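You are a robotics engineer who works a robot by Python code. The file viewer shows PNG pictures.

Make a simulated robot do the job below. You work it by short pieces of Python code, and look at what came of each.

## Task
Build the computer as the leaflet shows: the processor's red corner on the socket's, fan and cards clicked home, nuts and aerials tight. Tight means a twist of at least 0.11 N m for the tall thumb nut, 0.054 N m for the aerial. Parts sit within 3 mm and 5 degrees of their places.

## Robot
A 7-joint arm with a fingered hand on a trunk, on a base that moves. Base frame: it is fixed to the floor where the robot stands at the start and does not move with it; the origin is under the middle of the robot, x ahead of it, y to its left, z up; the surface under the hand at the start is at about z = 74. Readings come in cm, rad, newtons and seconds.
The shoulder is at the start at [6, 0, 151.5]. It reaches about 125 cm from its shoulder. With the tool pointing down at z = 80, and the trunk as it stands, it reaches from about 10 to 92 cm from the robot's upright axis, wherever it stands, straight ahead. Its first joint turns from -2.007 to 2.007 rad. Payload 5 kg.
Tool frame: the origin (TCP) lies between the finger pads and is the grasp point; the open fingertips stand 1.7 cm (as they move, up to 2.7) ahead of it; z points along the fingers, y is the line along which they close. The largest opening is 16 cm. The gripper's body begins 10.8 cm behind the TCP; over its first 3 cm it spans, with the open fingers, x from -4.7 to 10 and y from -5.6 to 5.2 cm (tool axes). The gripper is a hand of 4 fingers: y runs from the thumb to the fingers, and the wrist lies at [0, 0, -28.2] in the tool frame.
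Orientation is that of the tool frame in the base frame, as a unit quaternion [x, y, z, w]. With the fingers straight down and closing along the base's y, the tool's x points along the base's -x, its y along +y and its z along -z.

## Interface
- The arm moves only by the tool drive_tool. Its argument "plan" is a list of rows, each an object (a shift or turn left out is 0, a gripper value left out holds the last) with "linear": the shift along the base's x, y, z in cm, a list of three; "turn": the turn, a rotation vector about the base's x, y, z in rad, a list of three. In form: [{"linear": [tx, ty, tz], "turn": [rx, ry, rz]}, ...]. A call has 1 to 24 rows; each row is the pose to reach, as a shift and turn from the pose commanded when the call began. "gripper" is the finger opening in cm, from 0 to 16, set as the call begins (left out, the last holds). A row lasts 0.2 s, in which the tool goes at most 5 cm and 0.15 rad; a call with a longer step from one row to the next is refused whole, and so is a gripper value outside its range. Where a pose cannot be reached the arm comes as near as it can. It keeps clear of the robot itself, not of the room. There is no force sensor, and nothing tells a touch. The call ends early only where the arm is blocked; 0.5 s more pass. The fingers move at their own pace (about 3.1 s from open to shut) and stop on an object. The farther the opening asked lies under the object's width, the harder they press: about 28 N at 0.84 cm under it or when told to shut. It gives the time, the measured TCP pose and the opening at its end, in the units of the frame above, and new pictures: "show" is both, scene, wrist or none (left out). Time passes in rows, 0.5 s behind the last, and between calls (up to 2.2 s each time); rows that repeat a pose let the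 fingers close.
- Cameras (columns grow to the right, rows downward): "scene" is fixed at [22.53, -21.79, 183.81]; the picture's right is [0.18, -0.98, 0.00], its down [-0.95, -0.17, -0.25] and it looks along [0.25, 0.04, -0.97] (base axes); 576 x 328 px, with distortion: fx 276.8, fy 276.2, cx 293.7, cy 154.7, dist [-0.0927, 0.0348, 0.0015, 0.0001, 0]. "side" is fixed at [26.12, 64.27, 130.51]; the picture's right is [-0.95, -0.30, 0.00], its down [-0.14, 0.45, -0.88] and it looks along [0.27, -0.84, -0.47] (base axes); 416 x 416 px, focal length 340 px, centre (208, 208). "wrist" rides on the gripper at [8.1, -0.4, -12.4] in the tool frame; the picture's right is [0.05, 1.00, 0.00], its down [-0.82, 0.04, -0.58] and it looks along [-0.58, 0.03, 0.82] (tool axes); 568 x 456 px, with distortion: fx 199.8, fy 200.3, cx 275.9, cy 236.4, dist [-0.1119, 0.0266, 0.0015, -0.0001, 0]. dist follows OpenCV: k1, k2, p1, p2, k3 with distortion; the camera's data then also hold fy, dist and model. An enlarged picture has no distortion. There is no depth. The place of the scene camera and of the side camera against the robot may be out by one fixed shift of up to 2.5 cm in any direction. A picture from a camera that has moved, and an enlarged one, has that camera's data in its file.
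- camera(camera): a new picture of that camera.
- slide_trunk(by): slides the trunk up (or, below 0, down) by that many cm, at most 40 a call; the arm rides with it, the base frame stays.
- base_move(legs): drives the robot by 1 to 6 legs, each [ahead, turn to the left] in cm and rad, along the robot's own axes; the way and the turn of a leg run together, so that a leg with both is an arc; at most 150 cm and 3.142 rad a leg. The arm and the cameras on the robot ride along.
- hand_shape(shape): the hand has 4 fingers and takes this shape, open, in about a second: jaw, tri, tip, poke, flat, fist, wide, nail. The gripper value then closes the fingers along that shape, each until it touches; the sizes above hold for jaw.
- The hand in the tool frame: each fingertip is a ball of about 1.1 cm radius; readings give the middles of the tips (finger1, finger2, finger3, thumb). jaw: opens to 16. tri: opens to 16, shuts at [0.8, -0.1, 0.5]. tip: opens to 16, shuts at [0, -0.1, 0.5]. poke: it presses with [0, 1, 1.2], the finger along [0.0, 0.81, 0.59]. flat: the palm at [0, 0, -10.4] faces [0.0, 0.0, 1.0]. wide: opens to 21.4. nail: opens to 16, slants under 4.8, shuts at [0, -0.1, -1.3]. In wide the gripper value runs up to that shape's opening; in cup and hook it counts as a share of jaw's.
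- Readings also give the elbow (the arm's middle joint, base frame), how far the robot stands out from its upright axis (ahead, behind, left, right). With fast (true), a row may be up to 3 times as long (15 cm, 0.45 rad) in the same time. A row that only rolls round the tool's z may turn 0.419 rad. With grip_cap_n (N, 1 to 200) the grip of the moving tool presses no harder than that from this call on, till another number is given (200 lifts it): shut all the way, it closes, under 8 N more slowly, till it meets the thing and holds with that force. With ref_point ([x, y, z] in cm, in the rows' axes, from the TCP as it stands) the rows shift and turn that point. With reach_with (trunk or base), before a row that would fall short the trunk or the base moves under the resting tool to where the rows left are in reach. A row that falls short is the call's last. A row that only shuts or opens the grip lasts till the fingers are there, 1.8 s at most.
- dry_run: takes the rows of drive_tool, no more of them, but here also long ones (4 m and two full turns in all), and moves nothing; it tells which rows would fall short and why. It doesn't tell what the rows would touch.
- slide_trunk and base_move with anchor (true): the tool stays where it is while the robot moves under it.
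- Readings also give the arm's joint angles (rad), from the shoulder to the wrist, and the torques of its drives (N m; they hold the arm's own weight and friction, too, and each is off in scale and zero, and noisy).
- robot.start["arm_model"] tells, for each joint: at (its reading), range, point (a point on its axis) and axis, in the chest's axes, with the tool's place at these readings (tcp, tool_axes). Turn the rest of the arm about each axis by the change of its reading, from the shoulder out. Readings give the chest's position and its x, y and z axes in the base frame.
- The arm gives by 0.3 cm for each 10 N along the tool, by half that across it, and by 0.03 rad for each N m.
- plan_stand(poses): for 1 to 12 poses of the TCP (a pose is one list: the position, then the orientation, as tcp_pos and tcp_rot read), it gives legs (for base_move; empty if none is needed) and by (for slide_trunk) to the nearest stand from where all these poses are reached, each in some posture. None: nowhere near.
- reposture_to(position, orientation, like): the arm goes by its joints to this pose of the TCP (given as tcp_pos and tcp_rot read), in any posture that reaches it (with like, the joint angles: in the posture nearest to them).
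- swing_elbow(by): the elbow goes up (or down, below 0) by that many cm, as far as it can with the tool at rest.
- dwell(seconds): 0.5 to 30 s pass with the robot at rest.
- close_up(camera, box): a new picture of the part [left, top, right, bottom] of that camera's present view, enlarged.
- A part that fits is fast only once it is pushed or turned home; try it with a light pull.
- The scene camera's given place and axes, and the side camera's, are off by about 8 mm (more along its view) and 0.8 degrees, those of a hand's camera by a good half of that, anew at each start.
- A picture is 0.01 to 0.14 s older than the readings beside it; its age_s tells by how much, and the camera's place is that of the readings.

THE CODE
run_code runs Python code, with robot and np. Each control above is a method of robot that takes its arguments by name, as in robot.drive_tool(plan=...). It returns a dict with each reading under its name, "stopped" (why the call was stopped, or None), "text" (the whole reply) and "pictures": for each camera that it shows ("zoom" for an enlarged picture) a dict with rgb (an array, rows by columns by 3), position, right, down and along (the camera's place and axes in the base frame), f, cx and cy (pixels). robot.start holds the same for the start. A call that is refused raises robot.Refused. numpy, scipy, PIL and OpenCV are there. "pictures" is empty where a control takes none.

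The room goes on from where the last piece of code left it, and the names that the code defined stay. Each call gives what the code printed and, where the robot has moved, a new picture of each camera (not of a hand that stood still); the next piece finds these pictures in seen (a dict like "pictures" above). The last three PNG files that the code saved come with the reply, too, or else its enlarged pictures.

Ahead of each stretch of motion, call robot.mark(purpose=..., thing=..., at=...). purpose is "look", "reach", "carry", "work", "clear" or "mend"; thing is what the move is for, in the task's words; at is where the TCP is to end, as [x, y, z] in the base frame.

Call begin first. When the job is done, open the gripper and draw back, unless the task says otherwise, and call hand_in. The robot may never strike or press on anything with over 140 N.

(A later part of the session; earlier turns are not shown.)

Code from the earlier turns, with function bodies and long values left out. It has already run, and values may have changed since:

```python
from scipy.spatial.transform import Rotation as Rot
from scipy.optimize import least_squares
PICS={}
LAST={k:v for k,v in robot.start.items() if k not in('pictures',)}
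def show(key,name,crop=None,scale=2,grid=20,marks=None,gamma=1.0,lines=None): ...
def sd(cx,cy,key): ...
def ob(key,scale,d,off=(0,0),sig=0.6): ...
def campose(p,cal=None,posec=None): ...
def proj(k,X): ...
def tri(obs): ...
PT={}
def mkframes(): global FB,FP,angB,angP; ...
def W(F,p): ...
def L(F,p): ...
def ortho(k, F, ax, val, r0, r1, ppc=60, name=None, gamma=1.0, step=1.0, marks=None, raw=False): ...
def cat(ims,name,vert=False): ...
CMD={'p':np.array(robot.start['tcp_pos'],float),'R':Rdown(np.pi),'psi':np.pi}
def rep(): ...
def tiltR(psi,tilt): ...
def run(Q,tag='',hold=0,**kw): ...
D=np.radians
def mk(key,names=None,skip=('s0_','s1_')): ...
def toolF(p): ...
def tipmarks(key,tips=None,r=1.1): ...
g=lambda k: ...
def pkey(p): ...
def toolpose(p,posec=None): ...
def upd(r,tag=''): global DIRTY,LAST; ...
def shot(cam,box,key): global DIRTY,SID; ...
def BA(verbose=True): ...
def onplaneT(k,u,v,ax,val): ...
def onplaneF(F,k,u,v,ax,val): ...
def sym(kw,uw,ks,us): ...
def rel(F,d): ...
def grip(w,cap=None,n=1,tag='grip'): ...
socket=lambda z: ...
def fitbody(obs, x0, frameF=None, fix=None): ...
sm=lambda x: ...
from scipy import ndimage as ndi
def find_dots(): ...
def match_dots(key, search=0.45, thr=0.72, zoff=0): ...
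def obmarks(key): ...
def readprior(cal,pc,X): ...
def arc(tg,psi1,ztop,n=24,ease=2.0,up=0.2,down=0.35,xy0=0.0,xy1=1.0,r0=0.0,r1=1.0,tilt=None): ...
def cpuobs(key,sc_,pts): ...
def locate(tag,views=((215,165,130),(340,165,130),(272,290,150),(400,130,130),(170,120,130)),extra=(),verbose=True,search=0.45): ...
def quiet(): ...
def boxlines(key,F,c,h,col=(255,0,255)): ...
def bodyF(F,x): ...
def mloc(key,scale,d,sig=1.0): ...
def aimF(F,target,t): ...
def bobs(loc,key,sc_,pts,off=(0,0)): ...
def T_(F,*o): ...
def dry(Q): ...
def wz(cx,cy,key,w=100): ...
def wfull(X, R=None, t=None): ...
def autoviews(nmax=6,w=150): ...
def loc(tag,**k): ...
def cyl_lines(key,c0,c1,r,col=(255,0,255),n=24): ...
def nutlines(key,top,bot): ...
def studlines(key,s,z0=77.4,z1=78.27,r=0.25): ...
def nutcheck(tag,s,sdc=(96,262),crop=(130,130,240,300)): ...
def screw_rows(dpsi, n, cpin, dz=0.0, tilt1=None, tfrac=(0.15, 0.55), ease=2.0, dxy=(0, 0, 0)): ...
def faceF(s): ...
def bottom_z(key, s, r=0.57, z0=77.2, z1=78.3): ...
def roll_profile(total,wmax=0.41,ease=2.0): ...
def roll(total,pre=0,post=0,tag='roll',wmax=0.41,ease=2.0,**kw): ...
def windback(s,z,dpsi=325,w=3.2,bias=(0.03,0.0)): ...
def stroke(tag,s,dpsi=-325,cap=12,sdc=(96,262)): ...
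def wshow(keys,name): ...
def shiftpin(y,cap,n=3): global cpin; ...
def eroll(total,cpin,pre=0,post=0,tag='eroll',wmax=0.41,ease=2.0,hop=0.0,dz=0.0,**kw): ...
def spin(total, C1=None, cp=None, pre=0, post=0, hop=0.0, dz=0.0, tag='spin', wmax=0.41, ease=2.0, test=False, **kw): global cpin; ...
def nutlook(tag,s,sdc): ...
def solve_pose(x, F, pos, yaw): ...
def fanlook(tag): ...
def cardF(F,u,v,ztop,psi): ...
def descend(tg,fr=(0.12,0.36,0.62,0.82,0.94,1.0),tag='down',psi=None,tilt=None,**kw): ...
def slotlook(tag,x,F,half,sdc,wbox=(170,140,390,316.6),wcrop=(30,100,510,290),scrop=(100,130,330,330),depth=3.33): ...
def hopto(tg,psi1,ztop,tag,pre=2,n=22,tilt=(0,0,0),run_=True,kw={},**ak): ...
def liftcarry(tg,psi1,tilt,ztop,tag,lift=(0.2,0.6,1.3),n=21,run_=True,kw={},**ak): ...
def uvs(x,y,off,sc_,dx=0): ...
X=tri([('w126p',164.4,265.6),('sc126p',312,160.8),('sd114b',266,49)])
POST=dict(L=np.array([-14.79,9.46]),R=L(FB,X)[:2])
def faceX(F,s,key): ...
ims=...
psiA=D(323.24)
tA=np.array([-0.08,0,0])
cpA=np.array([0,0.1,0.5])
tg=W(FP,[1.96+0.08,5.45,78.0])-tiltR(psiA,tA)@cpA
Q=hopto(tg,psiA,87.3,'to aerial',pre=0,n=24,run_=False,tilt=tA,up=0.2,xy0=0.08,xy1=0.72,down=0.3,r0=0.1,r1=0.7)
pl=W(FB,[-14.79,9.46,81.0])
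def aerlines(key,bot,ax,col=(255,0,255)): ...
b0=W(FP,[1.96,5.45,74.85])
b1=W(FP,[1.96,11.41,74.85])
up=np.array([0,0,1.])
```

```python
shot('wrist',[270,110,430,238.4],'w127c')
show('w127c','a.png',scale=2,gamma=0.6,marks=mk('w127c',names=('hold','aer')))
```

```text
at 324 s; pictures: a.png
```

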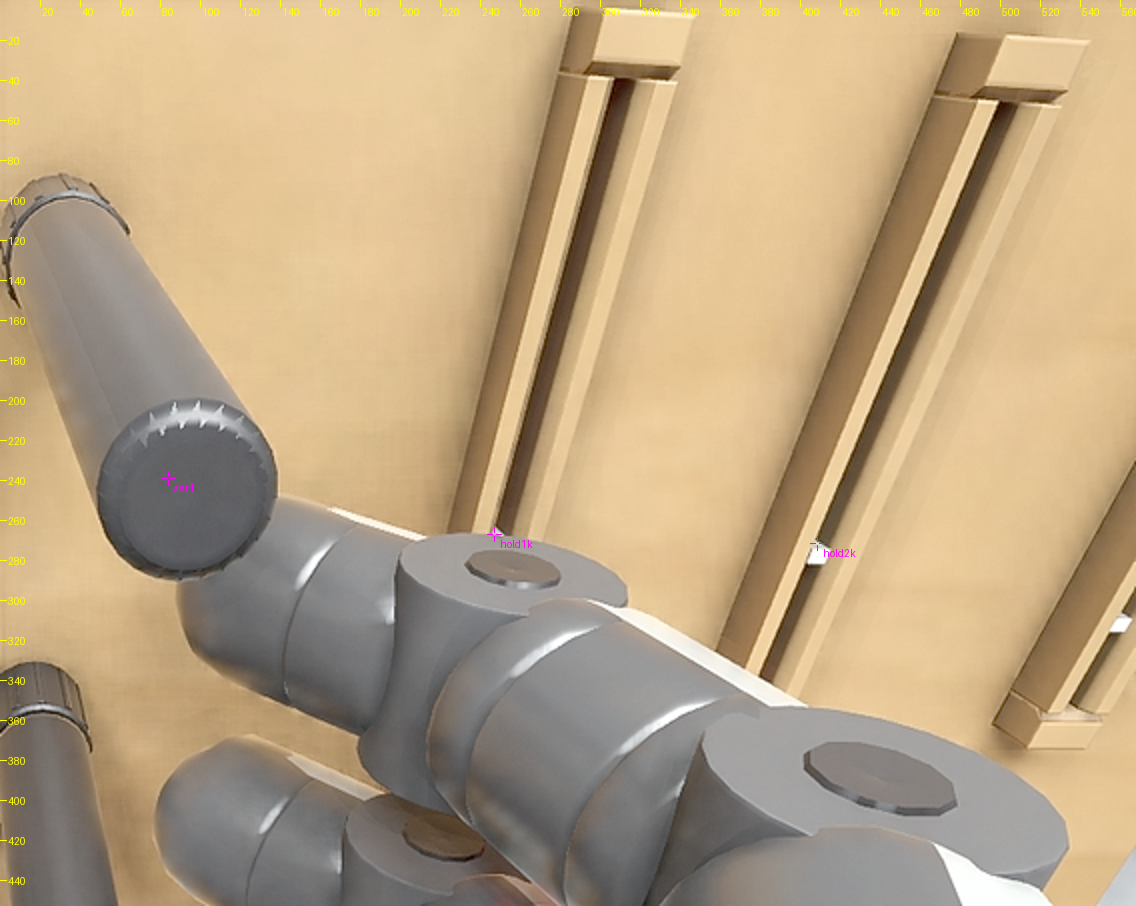

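```python
ob('w127a',1.6,dict(aer2=(480,602)),sig=0.8)
R,t=mloc('w127c',2,dict(aer1=(187,497),hold2k=(818,556)),sig=0.8)
print('axis at pinch height in tool',(W(FP,[1.96,5.45,78.0])-t)@R)
cat([show('w127a',None,scale=1.6,gamma=0.6,lines=aerlines('w127a',b0,up)),show('w127c',None,scale=1.6,gamma=0.6,lines=aerlines('w127c',b1,up),marks=mk('w127c',names=('hold','aer')))],'a.png')
```

```text
mloc res [-0.6  0.1  0.2  0.2  0.2 -0.6] corr [ 0.184  0.01   0.025 -0.003 -0.002  0.002] 
 P: [ 1.678  5.548 78.659] true-cmd [-0.222  0.098  0.169] rot [ 4.7 -0.1  2.6]
axis at pinch height in tool [-0.102  0.228  0.679]
at 324 s; pictures: a.png
```

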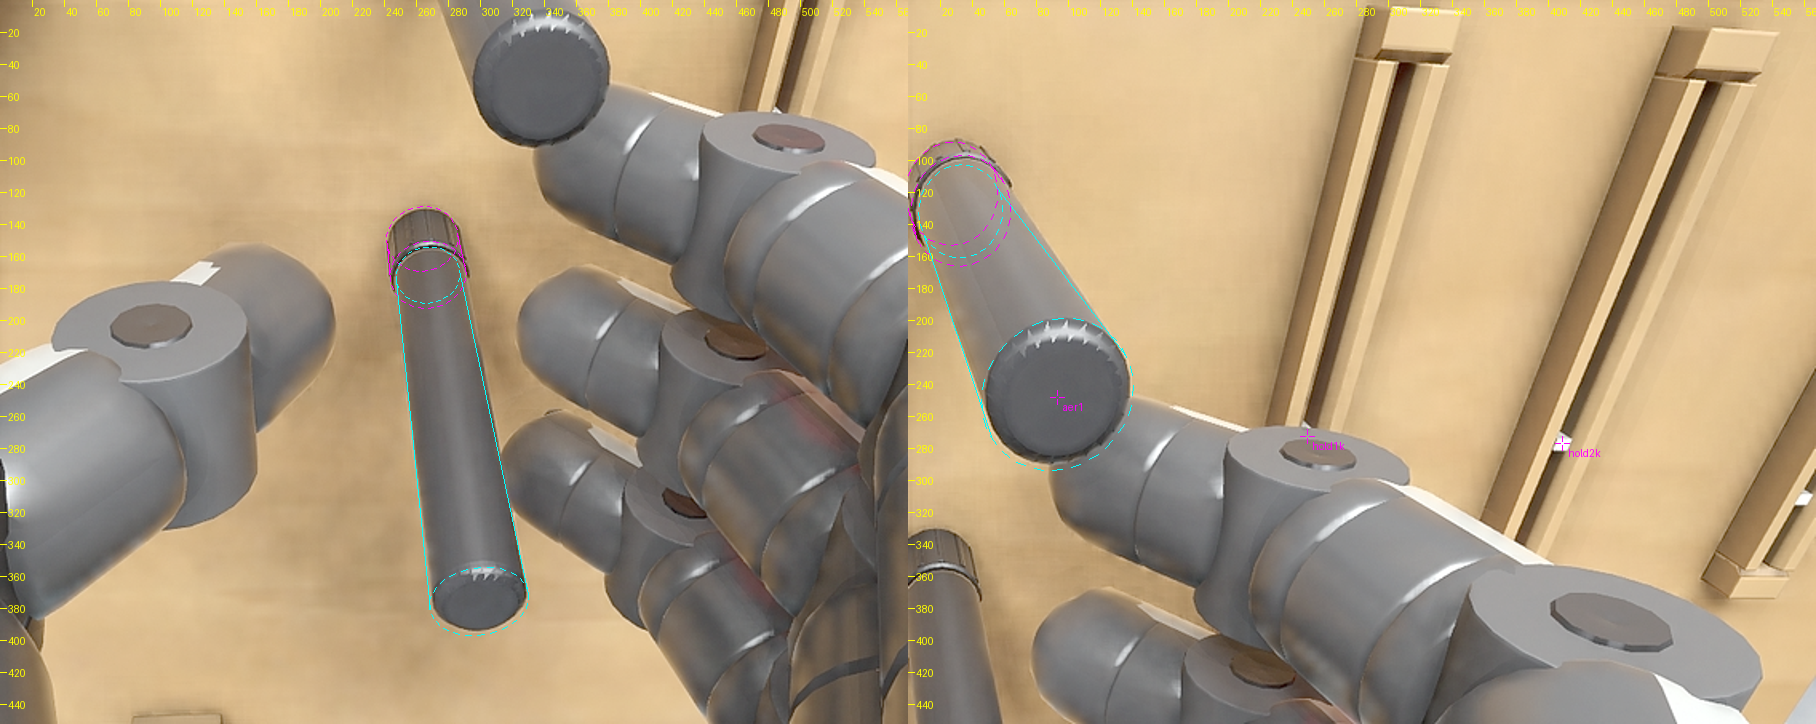

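```python
p=CMD['p']+CMD['R']@np.array([-0.14,0.1,0.0]);p[2]=CMD['p'][2]-0.05
run(np.array([np.r_[p,CMD['psi'],tA]]*8),'grip aerial1',gripper=0,grip_cap_n=8)
shot('wrist',[210,170,350,282.4],'w128a')
tips=np.array(LAST['fingertips']);print(tips[1,1]-tips[3,1])
show('w128a','b.png',scale=2,gamma=0.6,lines=tipmarks('w128a'))
assert 2.9<tips[1,1]-tips[3,1]<3.5
robot.mark(purpose='carry',thing='first aerial',at=[float(x) for x in W(FB,[-14.79,9.46,81.2])])
run(np.array([np.r_[p+[0,0,z],CMD['psi'],tA] for z in (0.15,0.5,1.0,1.6,2.1,2.3)]),'lift aerial1')
shot('wrist',[205,175,365,303.4],'w129a');sd(236,195,'sd129a')
cat([show('w129a',None,scale=2,gamma=0.6),show('sd129a',None,crop=(150,100,330,330),scale=4,gamma=0.6)],'a.png')
```

```text
t 325.8 stop None tcp [48.1, -38.83, 78.52] err [ 0.238 -0.002  0.08 ] rot err [-0.001 -0.001  0.   ] psi 323.2 gap 0.44
  tips [[3.0, 0.76, 0.46], [-0.02, 1.76, 0.67], [-3.01, 0.82, 0.44], [-0.05, -1.41, 0.37]] 
  q [-0.108, 1.925, -0.965, 1.611, -1.169, -0.953, -2.648] tau [-0.7, -40.03, -8.15, 8.64, -0.15, 0.29, -0.18] chest [0.03, -0.04, 151.82]
3.17
t 327.4 stop None tcp [47.94, -38.73, 80.86] err [0.078 0.098 0.12 ] rot err [-0.001 -0.001  0.   ] psi 323.2 gap 0.43
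  tips [[3.0, 0.76, 0.46], [-0.02, 1.76, 0.67], [-3.01, 0.82, 0.44], [-0.05, -1.41, 0.37]] 
  q [-0.12, 1.895, -0.976, 1.658, -1.178, -0.974, -2.665] tau [-1.44, -37.24, -9.29, 7.68, -0.17, 0.01, -0.2] chest [0.04, -0.05, 151.82]
at 327 s; pictures: scene, wrist, side, b.png, a.png
```

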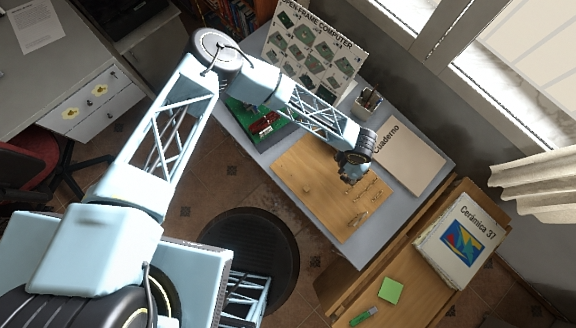

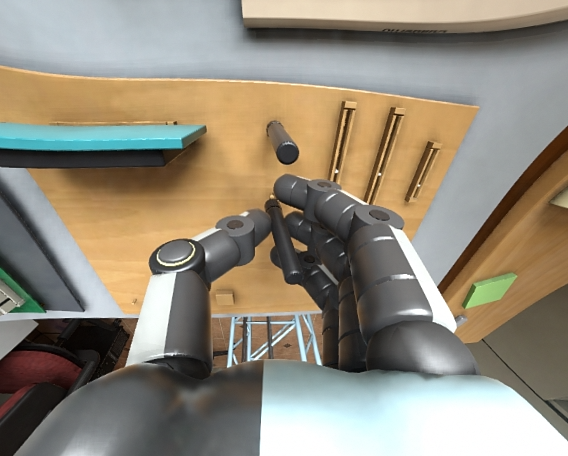

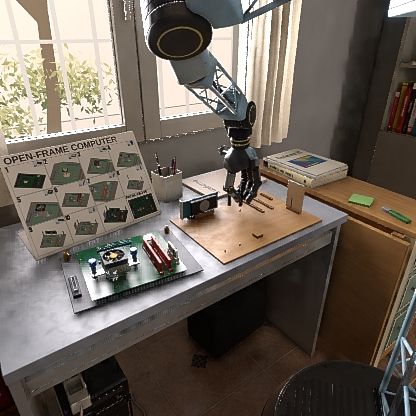

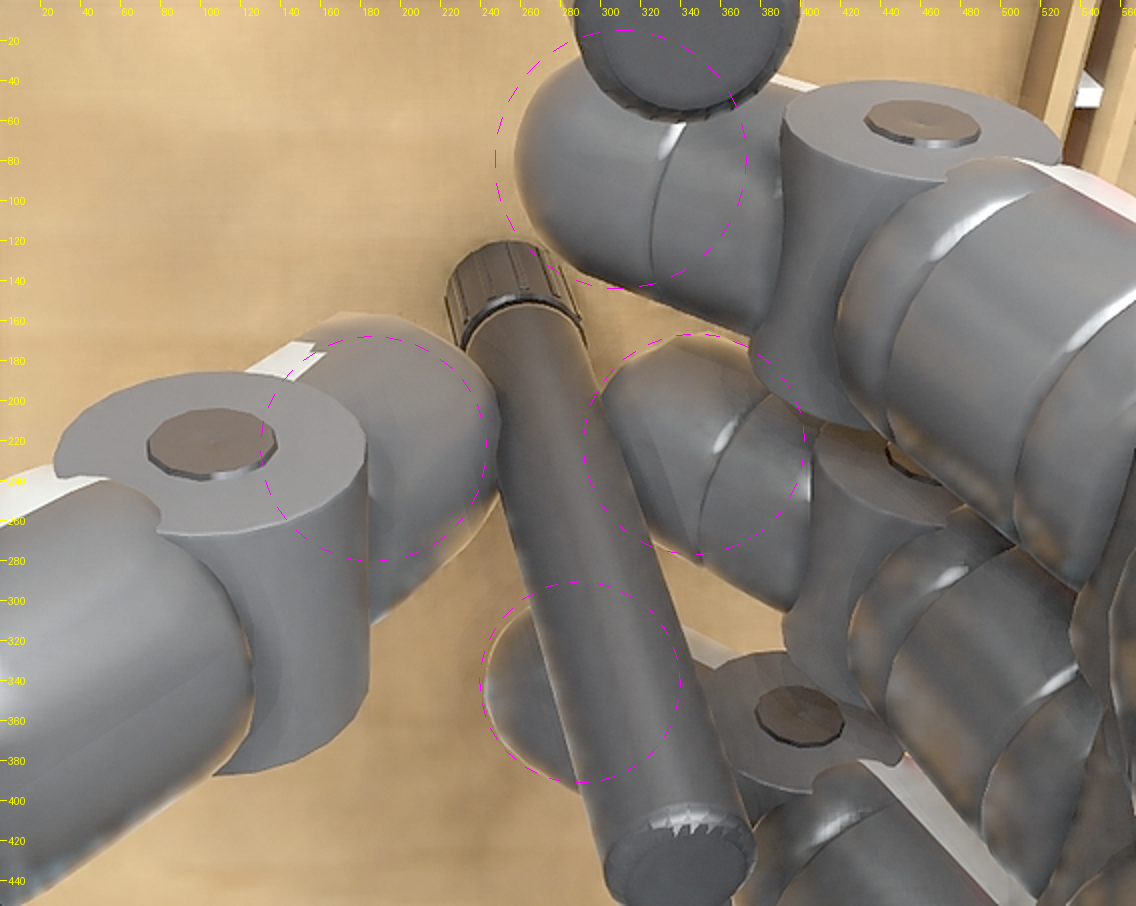

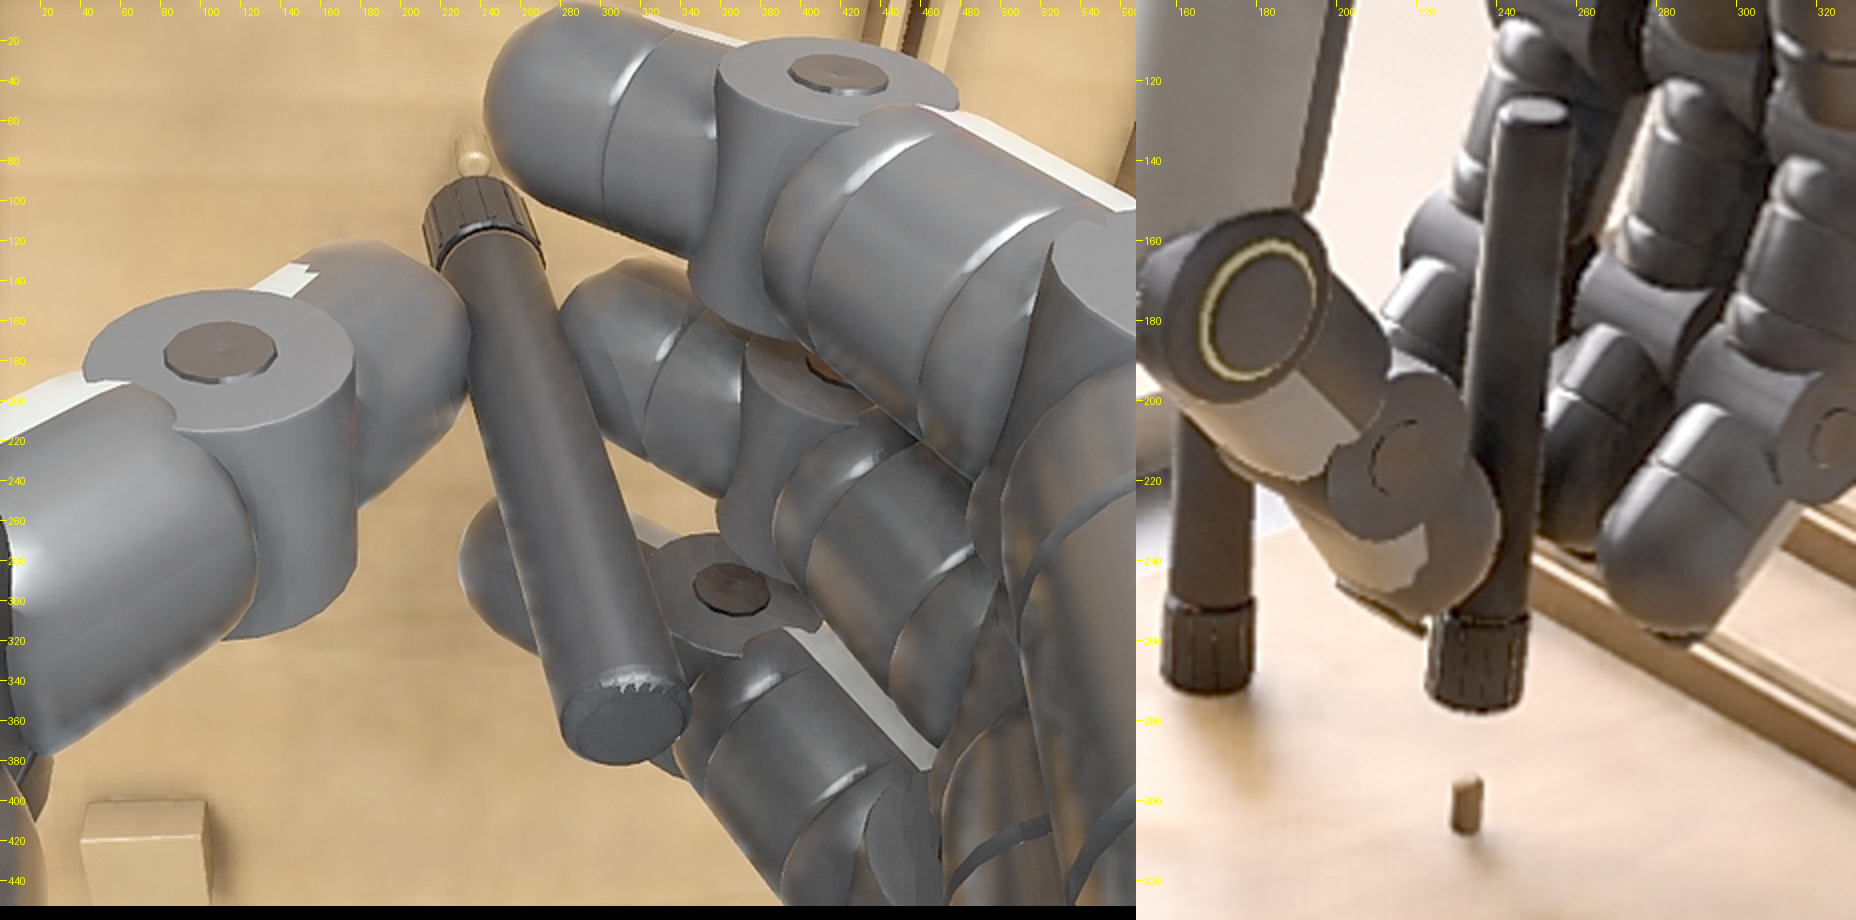

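```python
shot('wrist',[240,90,440,250.6],'w129c')
al=dict(top=[0,0,0],ring=[0,0,7.63],bot=[0,0,9.03])
obs=bobs(al,'w129a',2,dict(top=(627,727),ring=(490,270),bot=(473,222)))
xa,res=fitbody(obs,[0,0.8,-5.2,0.1,0,0],fix=[1,1,0.15,1,1,0.001]);print(xa,res)
obs2=obs+bobs(al,'sd129a',4,dict(top=(1534-1136,111),ring=(1478-1136,607),bot=(1475-1136,697)),off=(150,100))
xa2,res=fitbody(obs2,xa,fix=[1,1,1,1,1,0.001]);print(xa2,res)
def aer_in(key,x):
    Fb=bodyF(toolF(key),x);return W(Fb,[0,0,9.03]),-Fb[1][:,2]
for x in (xa,xa2):
    Rb=Rot.from_rotvec(x[3:]).as_matrix();print('pinch pt',x[:3]+Rb@[0,0,(0.5-x[2])/Rb[2,2]],'bottom',x[:3]+Rb@[0,0,9.03])
cat([show('w129a',None,scale=2,gamma=0.6,lines=aerlines('w129a',*aer_in('w129a',xa))),show('sd129a',None,crop=(150,100,330,330),scale=4,gamma=0.6,lines=aerlines('sd129a',*aer_in('w129a',xa)))],'a.png')
```

```text
[ 0.16   1.155 -5.213  0.151 -0.014 -0.   ] [ 0.04  -0.064 -0.478  0.56   0.433 -0.496  0.16   0.355 -0.088  0.051 -0.014 -0.   ]
[ 0.158  1.152 -5.21   0.152 -0.013 -0.   ] [-0.131 -0.112 -0.784  0.267  0.108 -0.83   0.43  -1.057  1.718  0.179  0.21  -0.072 -0.002 -0.002  0.003  0.001  0.001  0.   ]
pinch pt [0.079 0.283 0.5  ] bottom [ 0.033 -0.207  3.713]
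pinch pt [0.084 0.277 0.5  ] bottom [ 0.042 -0.216  3.715]
at 327 s; pictures: a.png
```

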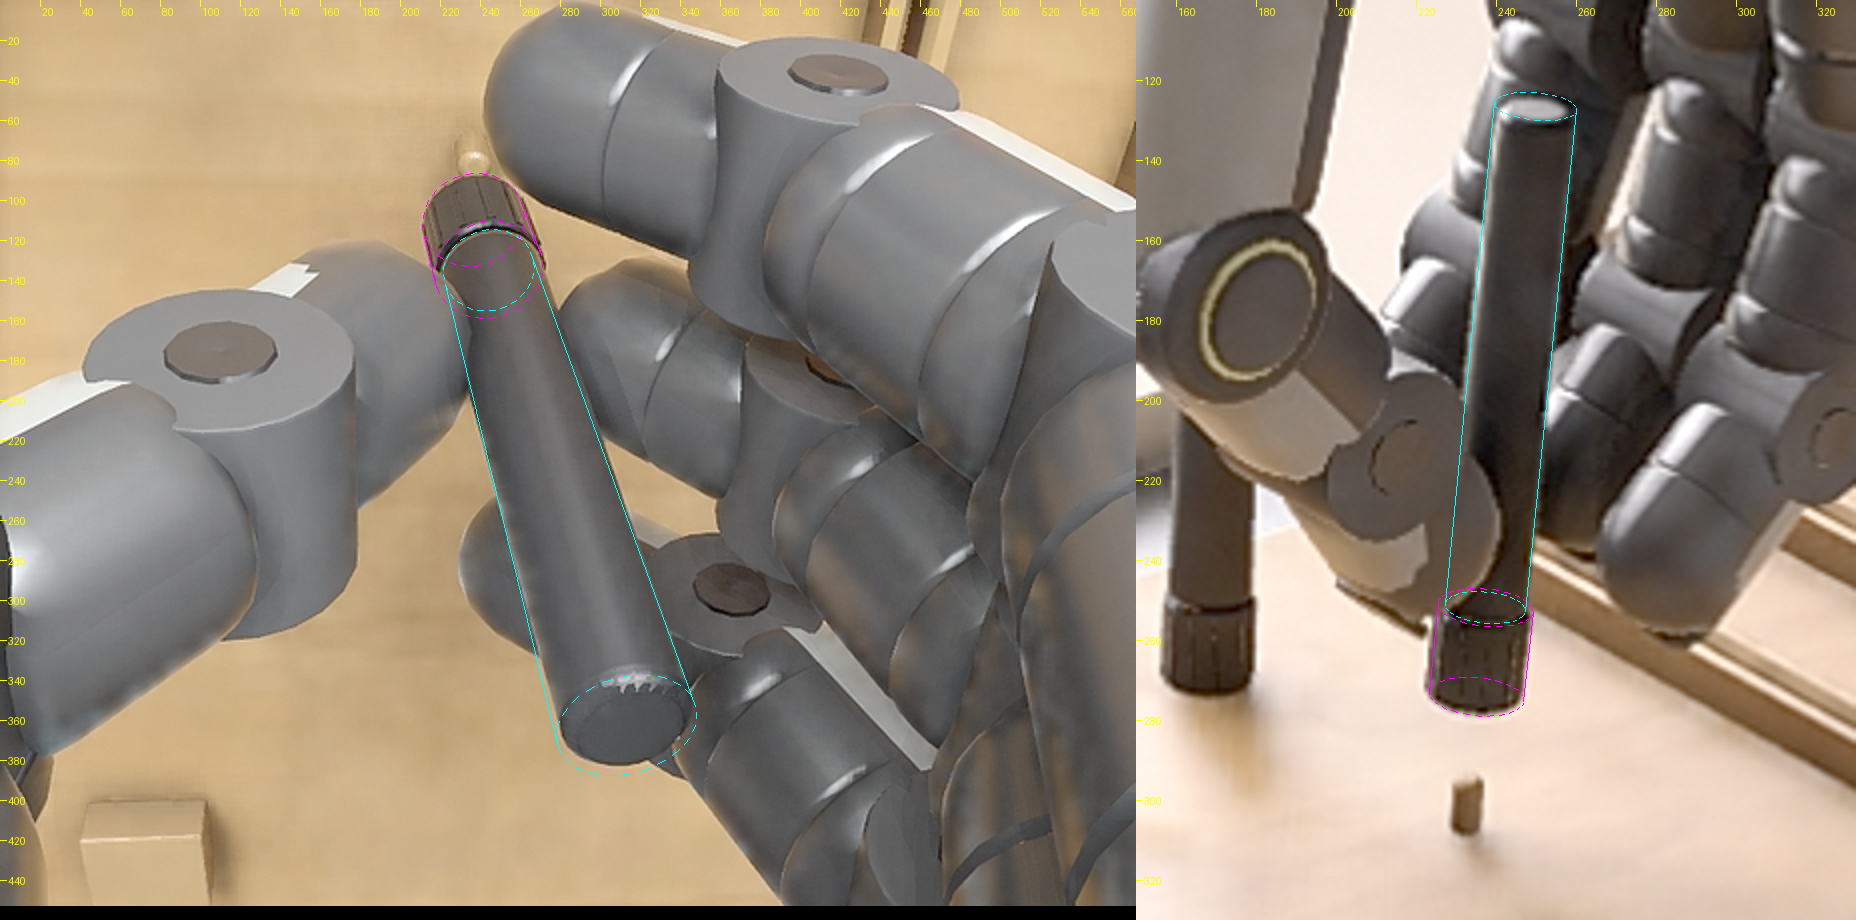

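```python
def aer_pose(x,s,zb,psi):
    # tool pose (psi given) that stands the aerial upright with its foot at (s,zb)
    Rb=Rot.from_rotvec(x[3:]).as_matrix();ax=Rb[:,2]
    y=least_squares(lambda y:(tiltR(psi,[y[0],y[1],0])@ax)[:2],[0,0]).x;tl=np.array([y[0],y[1],0])
    return W(FB,[s[0],s[1],zb])-tiltR(psi,tl)@(x[:3]+ax*9.03),tl
xa=xa2
pa,ta=aer_pose(xa,POST['L'],78.3,D(395));print(pa,ta)
Q=arc(pa,D(395),87.6,n=24,up=0.2,down=0.25,xy0=0.07,xy1=0.92,r0=0.22,r1=0.85,tilt=ta)
print(np.round(np.c_[L(FP,Q[:,:3]),np.degrees(Q[:,3])],1));dry(Q)
```

```text
[86.438  4.133 82.004] [-0.152  0.013  0.   ]
arc max step 4.42 cm 0.087 rad
[[  2.    5.3  81.  323.2]
 [  2.    5.3  82.5 323.2]
 [  1.7   5.3  84.6 323.2]
 [  0.5   5.4  86.6 323.2]
 [ -1.4   5.6  87.6 323.2]
 [ -3.9   5.8  87.6 325.4]
 [ -7.    6.1  87.6 330.4]
 [-10.5   6.4  87.6 335.3]
 [-14.4   6.8  87.6 340.3]
 [-18.5   7.2  87.6 345.2]
 [-22.9   7.6  87.6 350.2]
 [-27.3   8.   87.6 355.1]
 [-31.7   8.3  87.6 360.1]
 [-35.9   8.7  87.6 365. ]
 [-40.    9.1  87.6 370. ]
 [-43.8   9.4  87.6 374.9]
 [-47.3   9.8  87.6 379.9]
 [-50.2  10.   87.6 384.8]
 [-52.6  10.2  86.9 389.8]
 [-54.3  10.4  85.7 394.8]
 [-55.3  10.5  84.3 395. ]
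 [-55.5  10.5  82.9 395. ]
 [-55.5  10.5  82.1 395. ]
 [-55.5  10.5  82.  395. ]]
every row is in reach
at 327 s; pictures: scene, wrist, side
```

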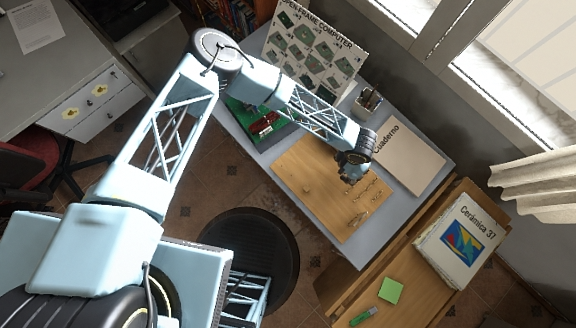

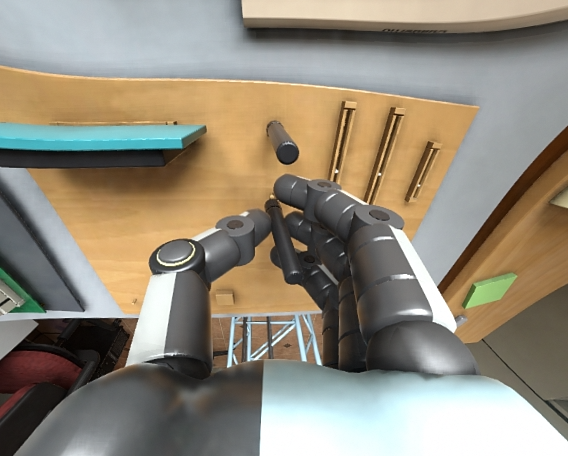

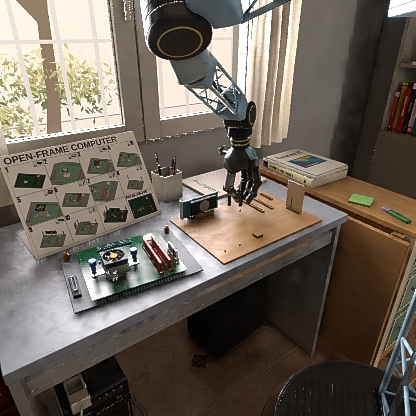

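```python
run(Q,'carry aerial1')
def postlines(key,s): return cyl_lines(key,W(FB,[s[0],s[1],76.95]),W(FB,[s[0],s[1],77.9]),0.29,(255,255,0))
def aerlook(tag,x,s,sdc,scrop=(130,60,290,280),do_loc=True):
    R,t=loc('w'+tag)
    shot('wrist',[205,175,365,303.4],f'w{tag}a');sd(*sdc,f'sd{tag}a')
    b,ax=aer_in(f'w{tag}a',x);print('foot',L(FB,b),'axis',ax@FB[1])
    cat([show(f'w{tag}a',None,crop=(130,20,430,420),scale=2.4,gamma=0.6,lines=aerlines(f'w{tag}a',b,ax)+postlines(f'w{tag}a',s)),show(f'sd{tag}a',None,crop=scrop,scale=960/(scrop[3]-scrop[1]),gamma=0.6,lines=aerlines(f'sd{tag}a',b,ax)+postlines(f'sd{tag}a',s))],'a.png')
    return R,t
R,t=aerlook('130',xa,POST['L'],(62,240),scrop=(100,60,320,350))
robot.camera(camera='wrist');
```

```text
t 332.5 stop None tcp [86.53, 4.08, 82.0] err [ 0.092 -0.053 -0.004] rot err [ 0.002 -0.004 -0.001] psi 395.0 gap 0.47
  tips [[3.0, 0.76, 0.46], [-0.05, 1.63, 0.68], [-3.01, 0.82, 0.44], [-0.05, -1.41, 0.37]] 
  q [-0.567, 1.881, -1.082, 0.983, -1.635, -0.859, -2.635] tau [-1.26, -51.27, -7.26, 3.12, -0.19, 0.37, -0.36] chest [-0.05, -0.07, 152.04]
locate 46 dots rms 0.66 B: [-14.78    9.097  82.083] true-cmd [-0.01  -0.003  0.079] rot(B axes, mrad) [-0.6  2.6 -0.5] corr [ 0.135 -0.007  0.014  0.002  0.     0.001]
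foot [-14.809   9.455  78.379] axis [0.003 0.001 1.   ]
at 333 s; pictures: scene, wrist, side, a.png
```

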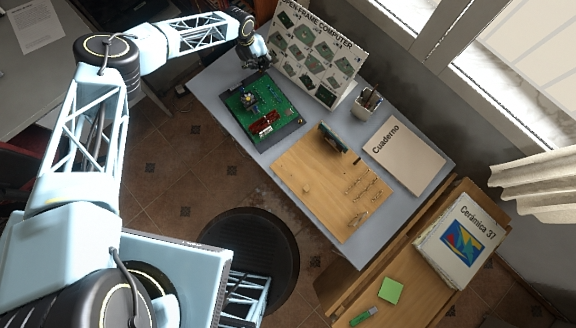

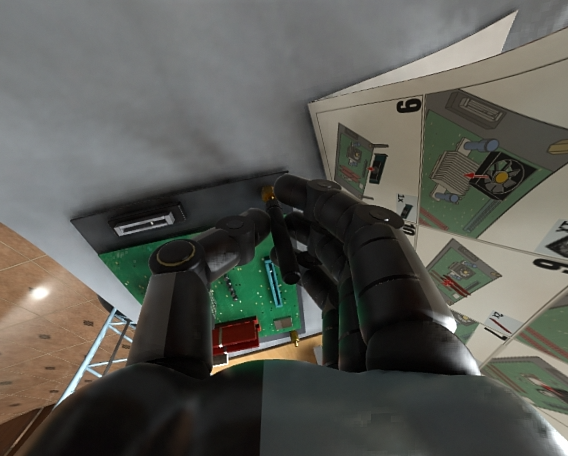

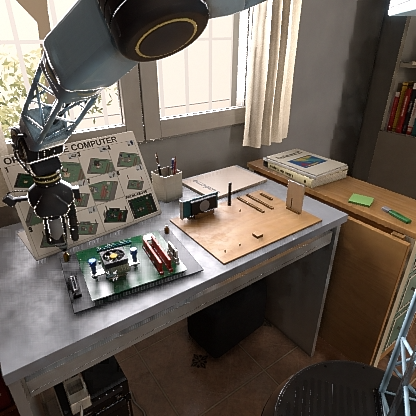

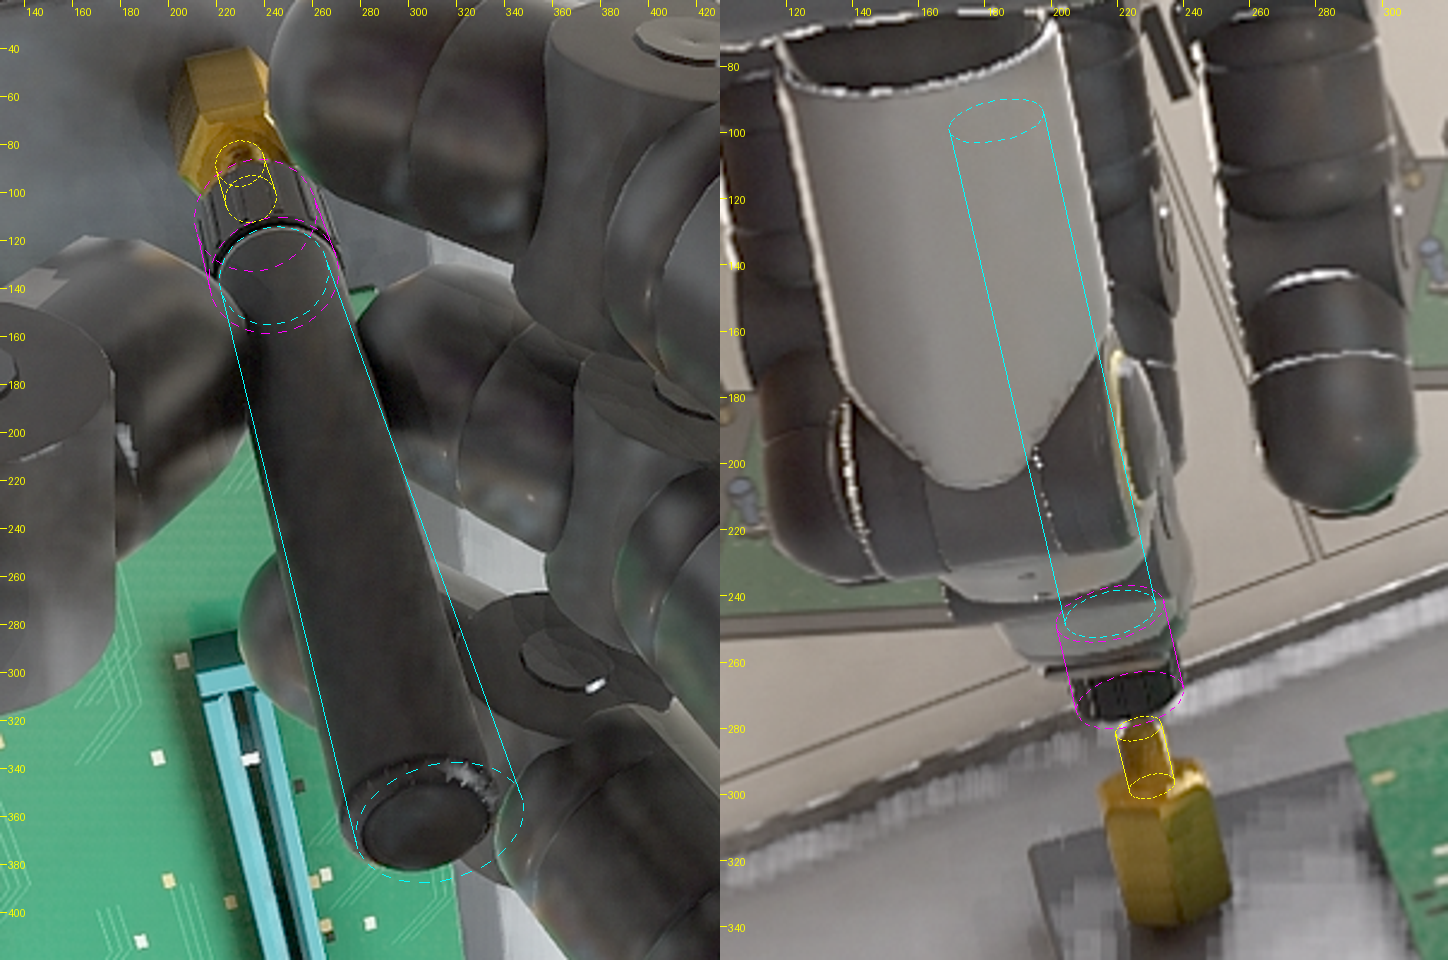

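```python
obs=bobs(al,'w130a',1,dict(top=(307,362.5),ring=(245.7,135),bot=(238,111)))+bobs(al,'sd130a',1,dict(bot=(222.3,270.3)))
xa,res=fitbody(obs,xa,fix=[1,1,0.2,1,1,0.001]);print(xa,res)
b,ax=aer_in('w130a',xa);print('foot',L(FB,b),ax@FB[1])
pa,ta=aer_pose(xa,POST['L'],77.15,D(395));print(pa-CMD['p'],ta)
descend(pa+FB[1]@np.array([0.02,0,0]),fr=(0.05,0.15,0.33,0.55,0.78,1.0),tag='aerial on',tilt=ta)
R,t=aerlook('131',xa,POST['L'],(62,240),scrop=(100,60,320,350))
```

```text
[ 0.273  1.034 -5.301  0.134 -0.022 -0.   ] [ 0.067 -0.011 -0.607  0.142  0.339 -0.638  0.638 -0.536  0.115 -0.118 -0.454 -0.018 -0.009 -0.   ]
foot [-14.832   9.495  78.454] [-0.01  -0.016  1.   ]
[-0.034 -0.063 -1.22 ] [-0.134  0.022  0.   ]
t 334.0 stop None tcp [86.49, 4.0, 80.91] err [ 0.1   -0.056  0.126] rot err [-0.003 -0.002  0.   ] psi 395.0 gap 0.47
  tips [[3.0, 0.76, 0.46], [-0.05, 1.63, 0.68], [-3.01, 0.82, 0.44], [-0.05, -1.41, 0.37]] 
  q [-0.532, 1.869, -1.026, 0.955, -1.686, -0.829, -2.632] tau [-1.12, -52.47, -7.44, 0.99, 0.16, 0.19, -0.15] chest [0.03, 0.03, 151.92]
locate 42 dots rms 0.43 B: [-14.78    9.129  81.029] true-cmd [-0.098  0.01   0.245] rot(B axes, mrad) [ 1.8 -0.2 -0.8] corr [ 0.068  0.097  0.162  0.     0.001 -0.001]
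foot [-14.867   9.477  77.396] axis [-0.    -0.002  1.   ]
at 334 s; pictures: scene, wrist, side, a.png
```

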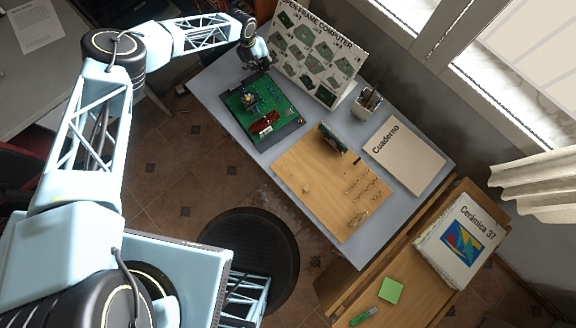

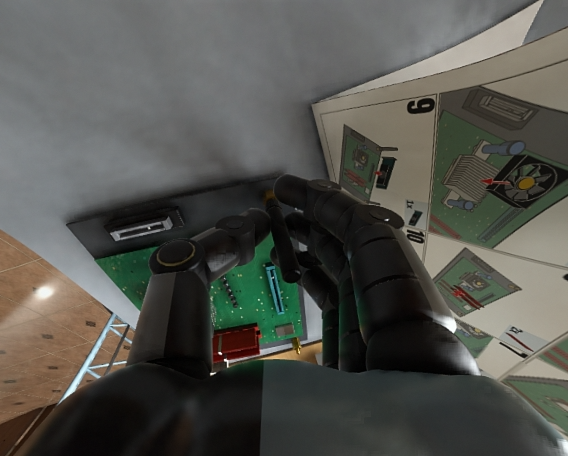

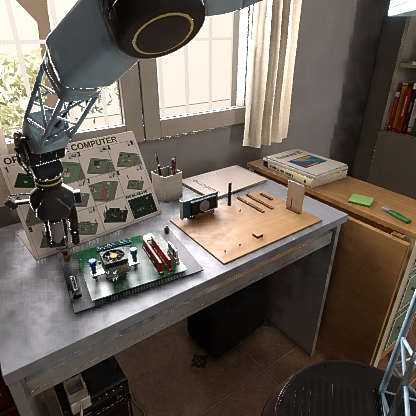

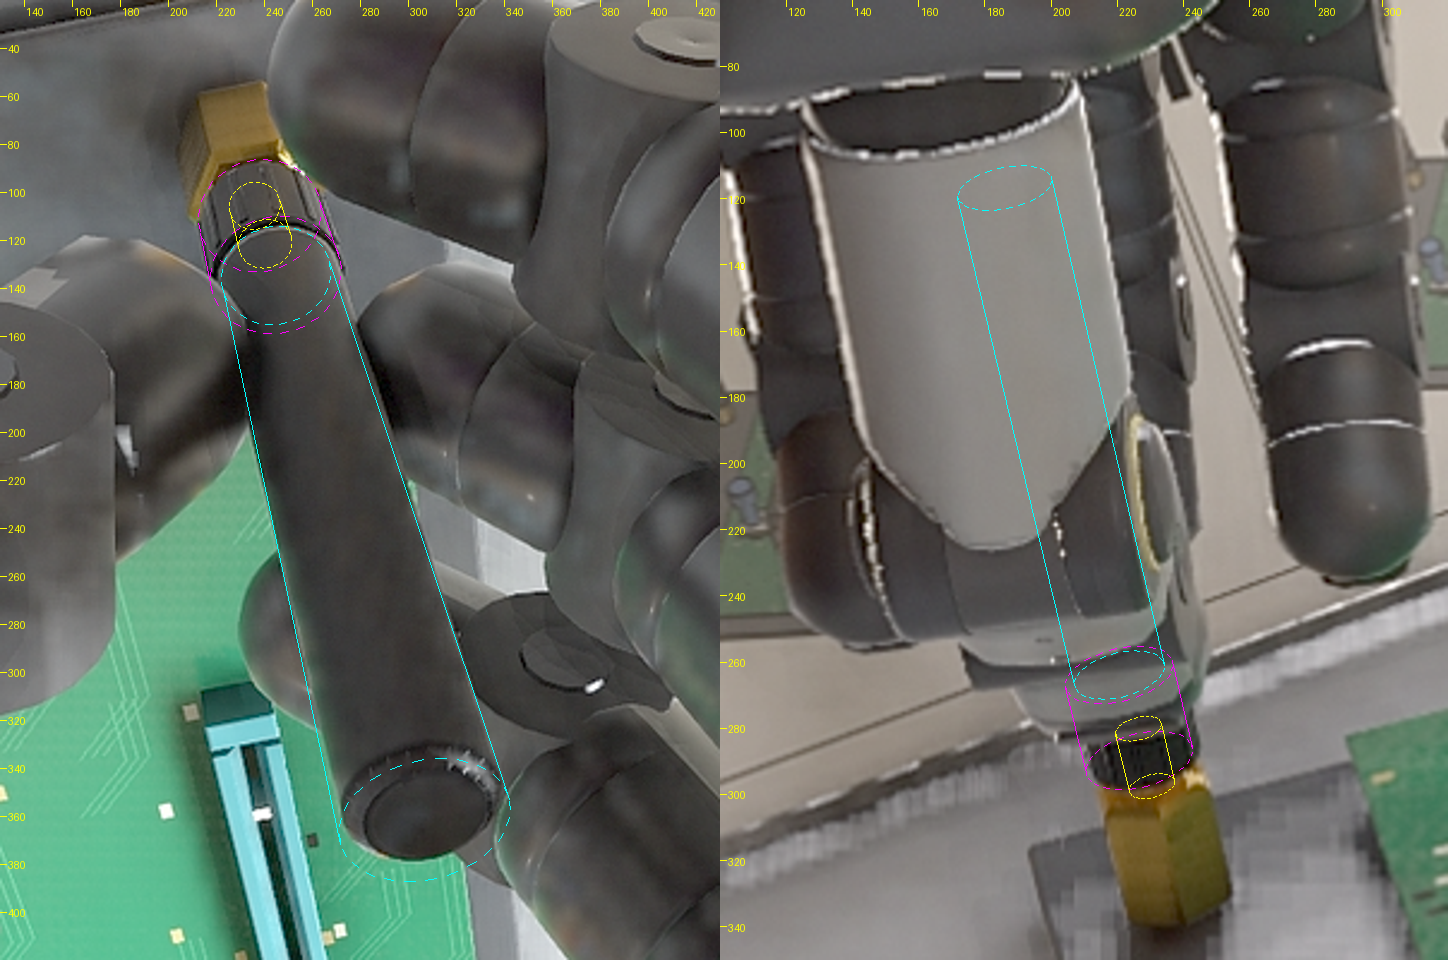

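```python
def foot_z(key,s,r=0.64,z0=76.6,z1=77.9,angs=(-35,-20,0,20,35)):
    F=faceX(FB,s,key);zs=np.arange(z0,z1,0.005);acc=0;im=PICS[key]['rgb'].astype(float);g=im[...,0]-im[...,2]
    for a_ in np.radians(angs):
        G=np.stack([np.full_like(zs,r*np.sin(a_)),np.full_like(zs,-r*np.cos(a_)),zs],1);uv=proj(key,W(F,G))-0.5
        acc=acc+ndi.map_coordinates(g,[uv[:,1],uv[:,0]],order=1)/len(angs)
    lo=acc[-60:].min();hi=np.median(acc[:30]);i=np.nonzero(acc>lo+0.5*(hi-lo))[0].max();return round(float(zs[i]),3)
print(foot_z('sd131a',POST['L']))
Rb=Rot.from_rotvec(xa[3:]).as_matrix();cp0=xa[:3]+Rb@[0,0,(0.5-xa[2])/Rb[2,2]];print(cp0,L(FB,t+R@cp0))
ortho('sd131a',faceX(FB,POST['L'],'sd131a'),1,-0.64,(-1.2,1.2),(76,79),250,'a.png',step=0.25,gamma=0.6)
Q=screw_rows(D(-185),24,cp0,dz=-0.15,tilt1=[0,0,0],tfrac=(0.5,1.0))
d=np.diff(np.r_[[np.r_[CMD['p'],CMD['psi'],CMD['tilt']]],Q],axis=0);print(np.linalg.norm(d[:,3:],axis=1).max());dry(Q)
```

```text
77.355
[0.143 0.253 0.5  ] [-14.868   9.471  80.571]
0.14148431174960244
every row is in reach
at 334 s; pictures: scene, wrist, side, a.png
```

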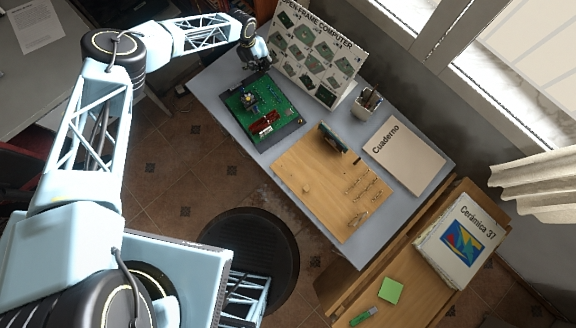

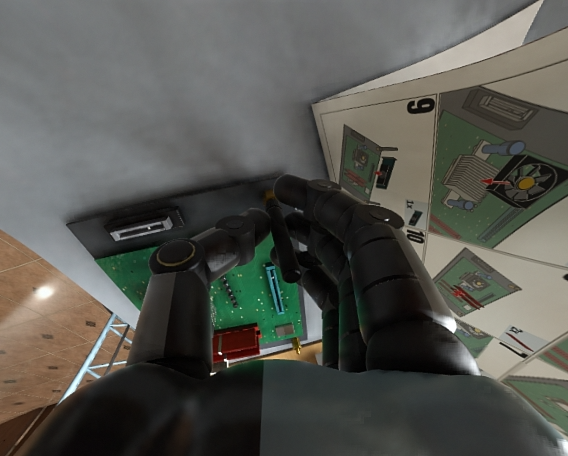

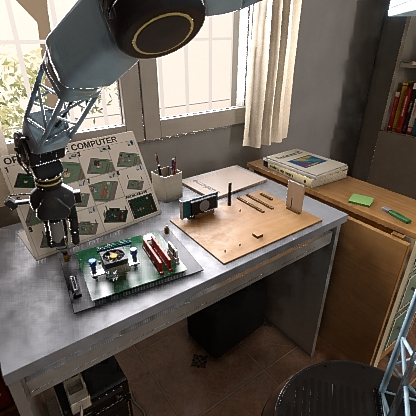

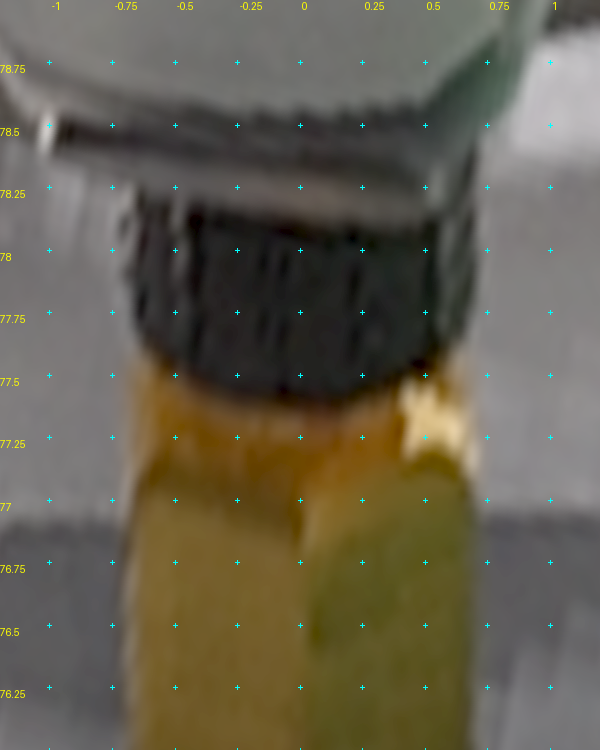

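```python
s=POST['L']
robot.mark(purpose='work',thing='first aerial',at=[float(x) for x in CMD['p']])
Q=screw_rows(D(-185),24,cp0,dz=0,tilt1=[0,0,0],tfrac=(0.5,1.0))
f=np.minimum(1,(np.arange(24)+1)/4.);Q[:,:3]+=f[:,None]*(FB[1]@np.array([0.05,0,-0.13]))
run(Q,'screw aerial1 a')
sd(62,240,'sd132a');print('foot',foot_z('sd132a',s))
cpin=np.array([cp0[0],cp0[1],0.])
if spin(D(-135),test=True): spin(D(-135),tag='screw aerial1 a2')
def alook(tag,s,sdc):
    R,t=loc('w'+tag)
    shot('wrist',[235,185,325,257.3],f'w{tag}a');shot('wrist',[205,175,365,303.4],f'w{tag}b');sd(*sdc,f'sd{tag}a')
    zp=t[2]-0.5;print('foot',foot_z(f'sd{tag}a',s),'axis in tool',np.round((W(FB,[s[0],s[1],zp])-t)@R,3))
    b=W(FB,[s[0],s[1],77.2])
    cat([show(f'w{tag}a',None,crop=(130,40,400,420),scale=2,gamma=0.5),show(f'w{tag}b',None,crop=(130,20,430,420),scale=1.9,gamma=0.5,lines=aerlines(f'w{tag}b',b,np.array([0,0,1.]))),ortho(f'sd{tag}a',faceX(FB,s,f'sd{tag}a'),1,-0.64,(-1.2,1.2),(76,79),250,step=0.25,gamma=0.6)],'a.png')
    return R,t
R,t=alook('133',s,(62,240))
```

```text
t 339.1 stop None tcp [87.13, 3.79, 80.73] err [0.216 0.09  0.035] rot err [ 0.005  0.004 -0.002] psi 210.0 gap 0.52
  tips [[3.0, 0.76, 0.46], [-0.03, 1.62, 0.58], [-3.01, 0.82, 0.44], [0.01, -1.53, 0.3]] 
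  q [-0.4, 1.862, -0.972, 0.796, -1.782, -0.948, 0.632] tau [2.12, -50.27, -4.86, 2.8, -1.02, -0.16, -0.18] chest [0.11, 0.03, 151.99]
foot 77.31
7 rows
every row is in reach
7 rows
t 341.1 stop None tcp [86.47, 3.82, 80.79] err [0.088 0.045 0.095] rot err [ 0.005 -0.004 -0.002] psi 75.0 gap 0.42
  tips [[3.0, 0.76, 0.46], [0.03, 1.68, 0.73], [-3.01, 0.82, 0.44], [0.04, -1.43, 0.43]] 
  q [-0.438, 1.885, -1.045, 0.838, -1.674, -0.974, 2.951] tau [-1.98, -48.03, -3.53, 1.46, -0.21, -1.18, -0.04] chest [0.13, 0.04, 151.99]
locate 32 dots rms 0.13 B: [-14.534   9.265  80.825] true-cmd [-0.061 -0.042  0.13 ] rot(B axes, mrad) [-0.5  6.2  2.2] corr [ 0.022  0.144 -0.042  0.001 -0.001  0.002]
foot 77.275 axis in tool [0.128 0.293 0.501]
at 341 s; pictures: scene, wrist, side, a.png
```

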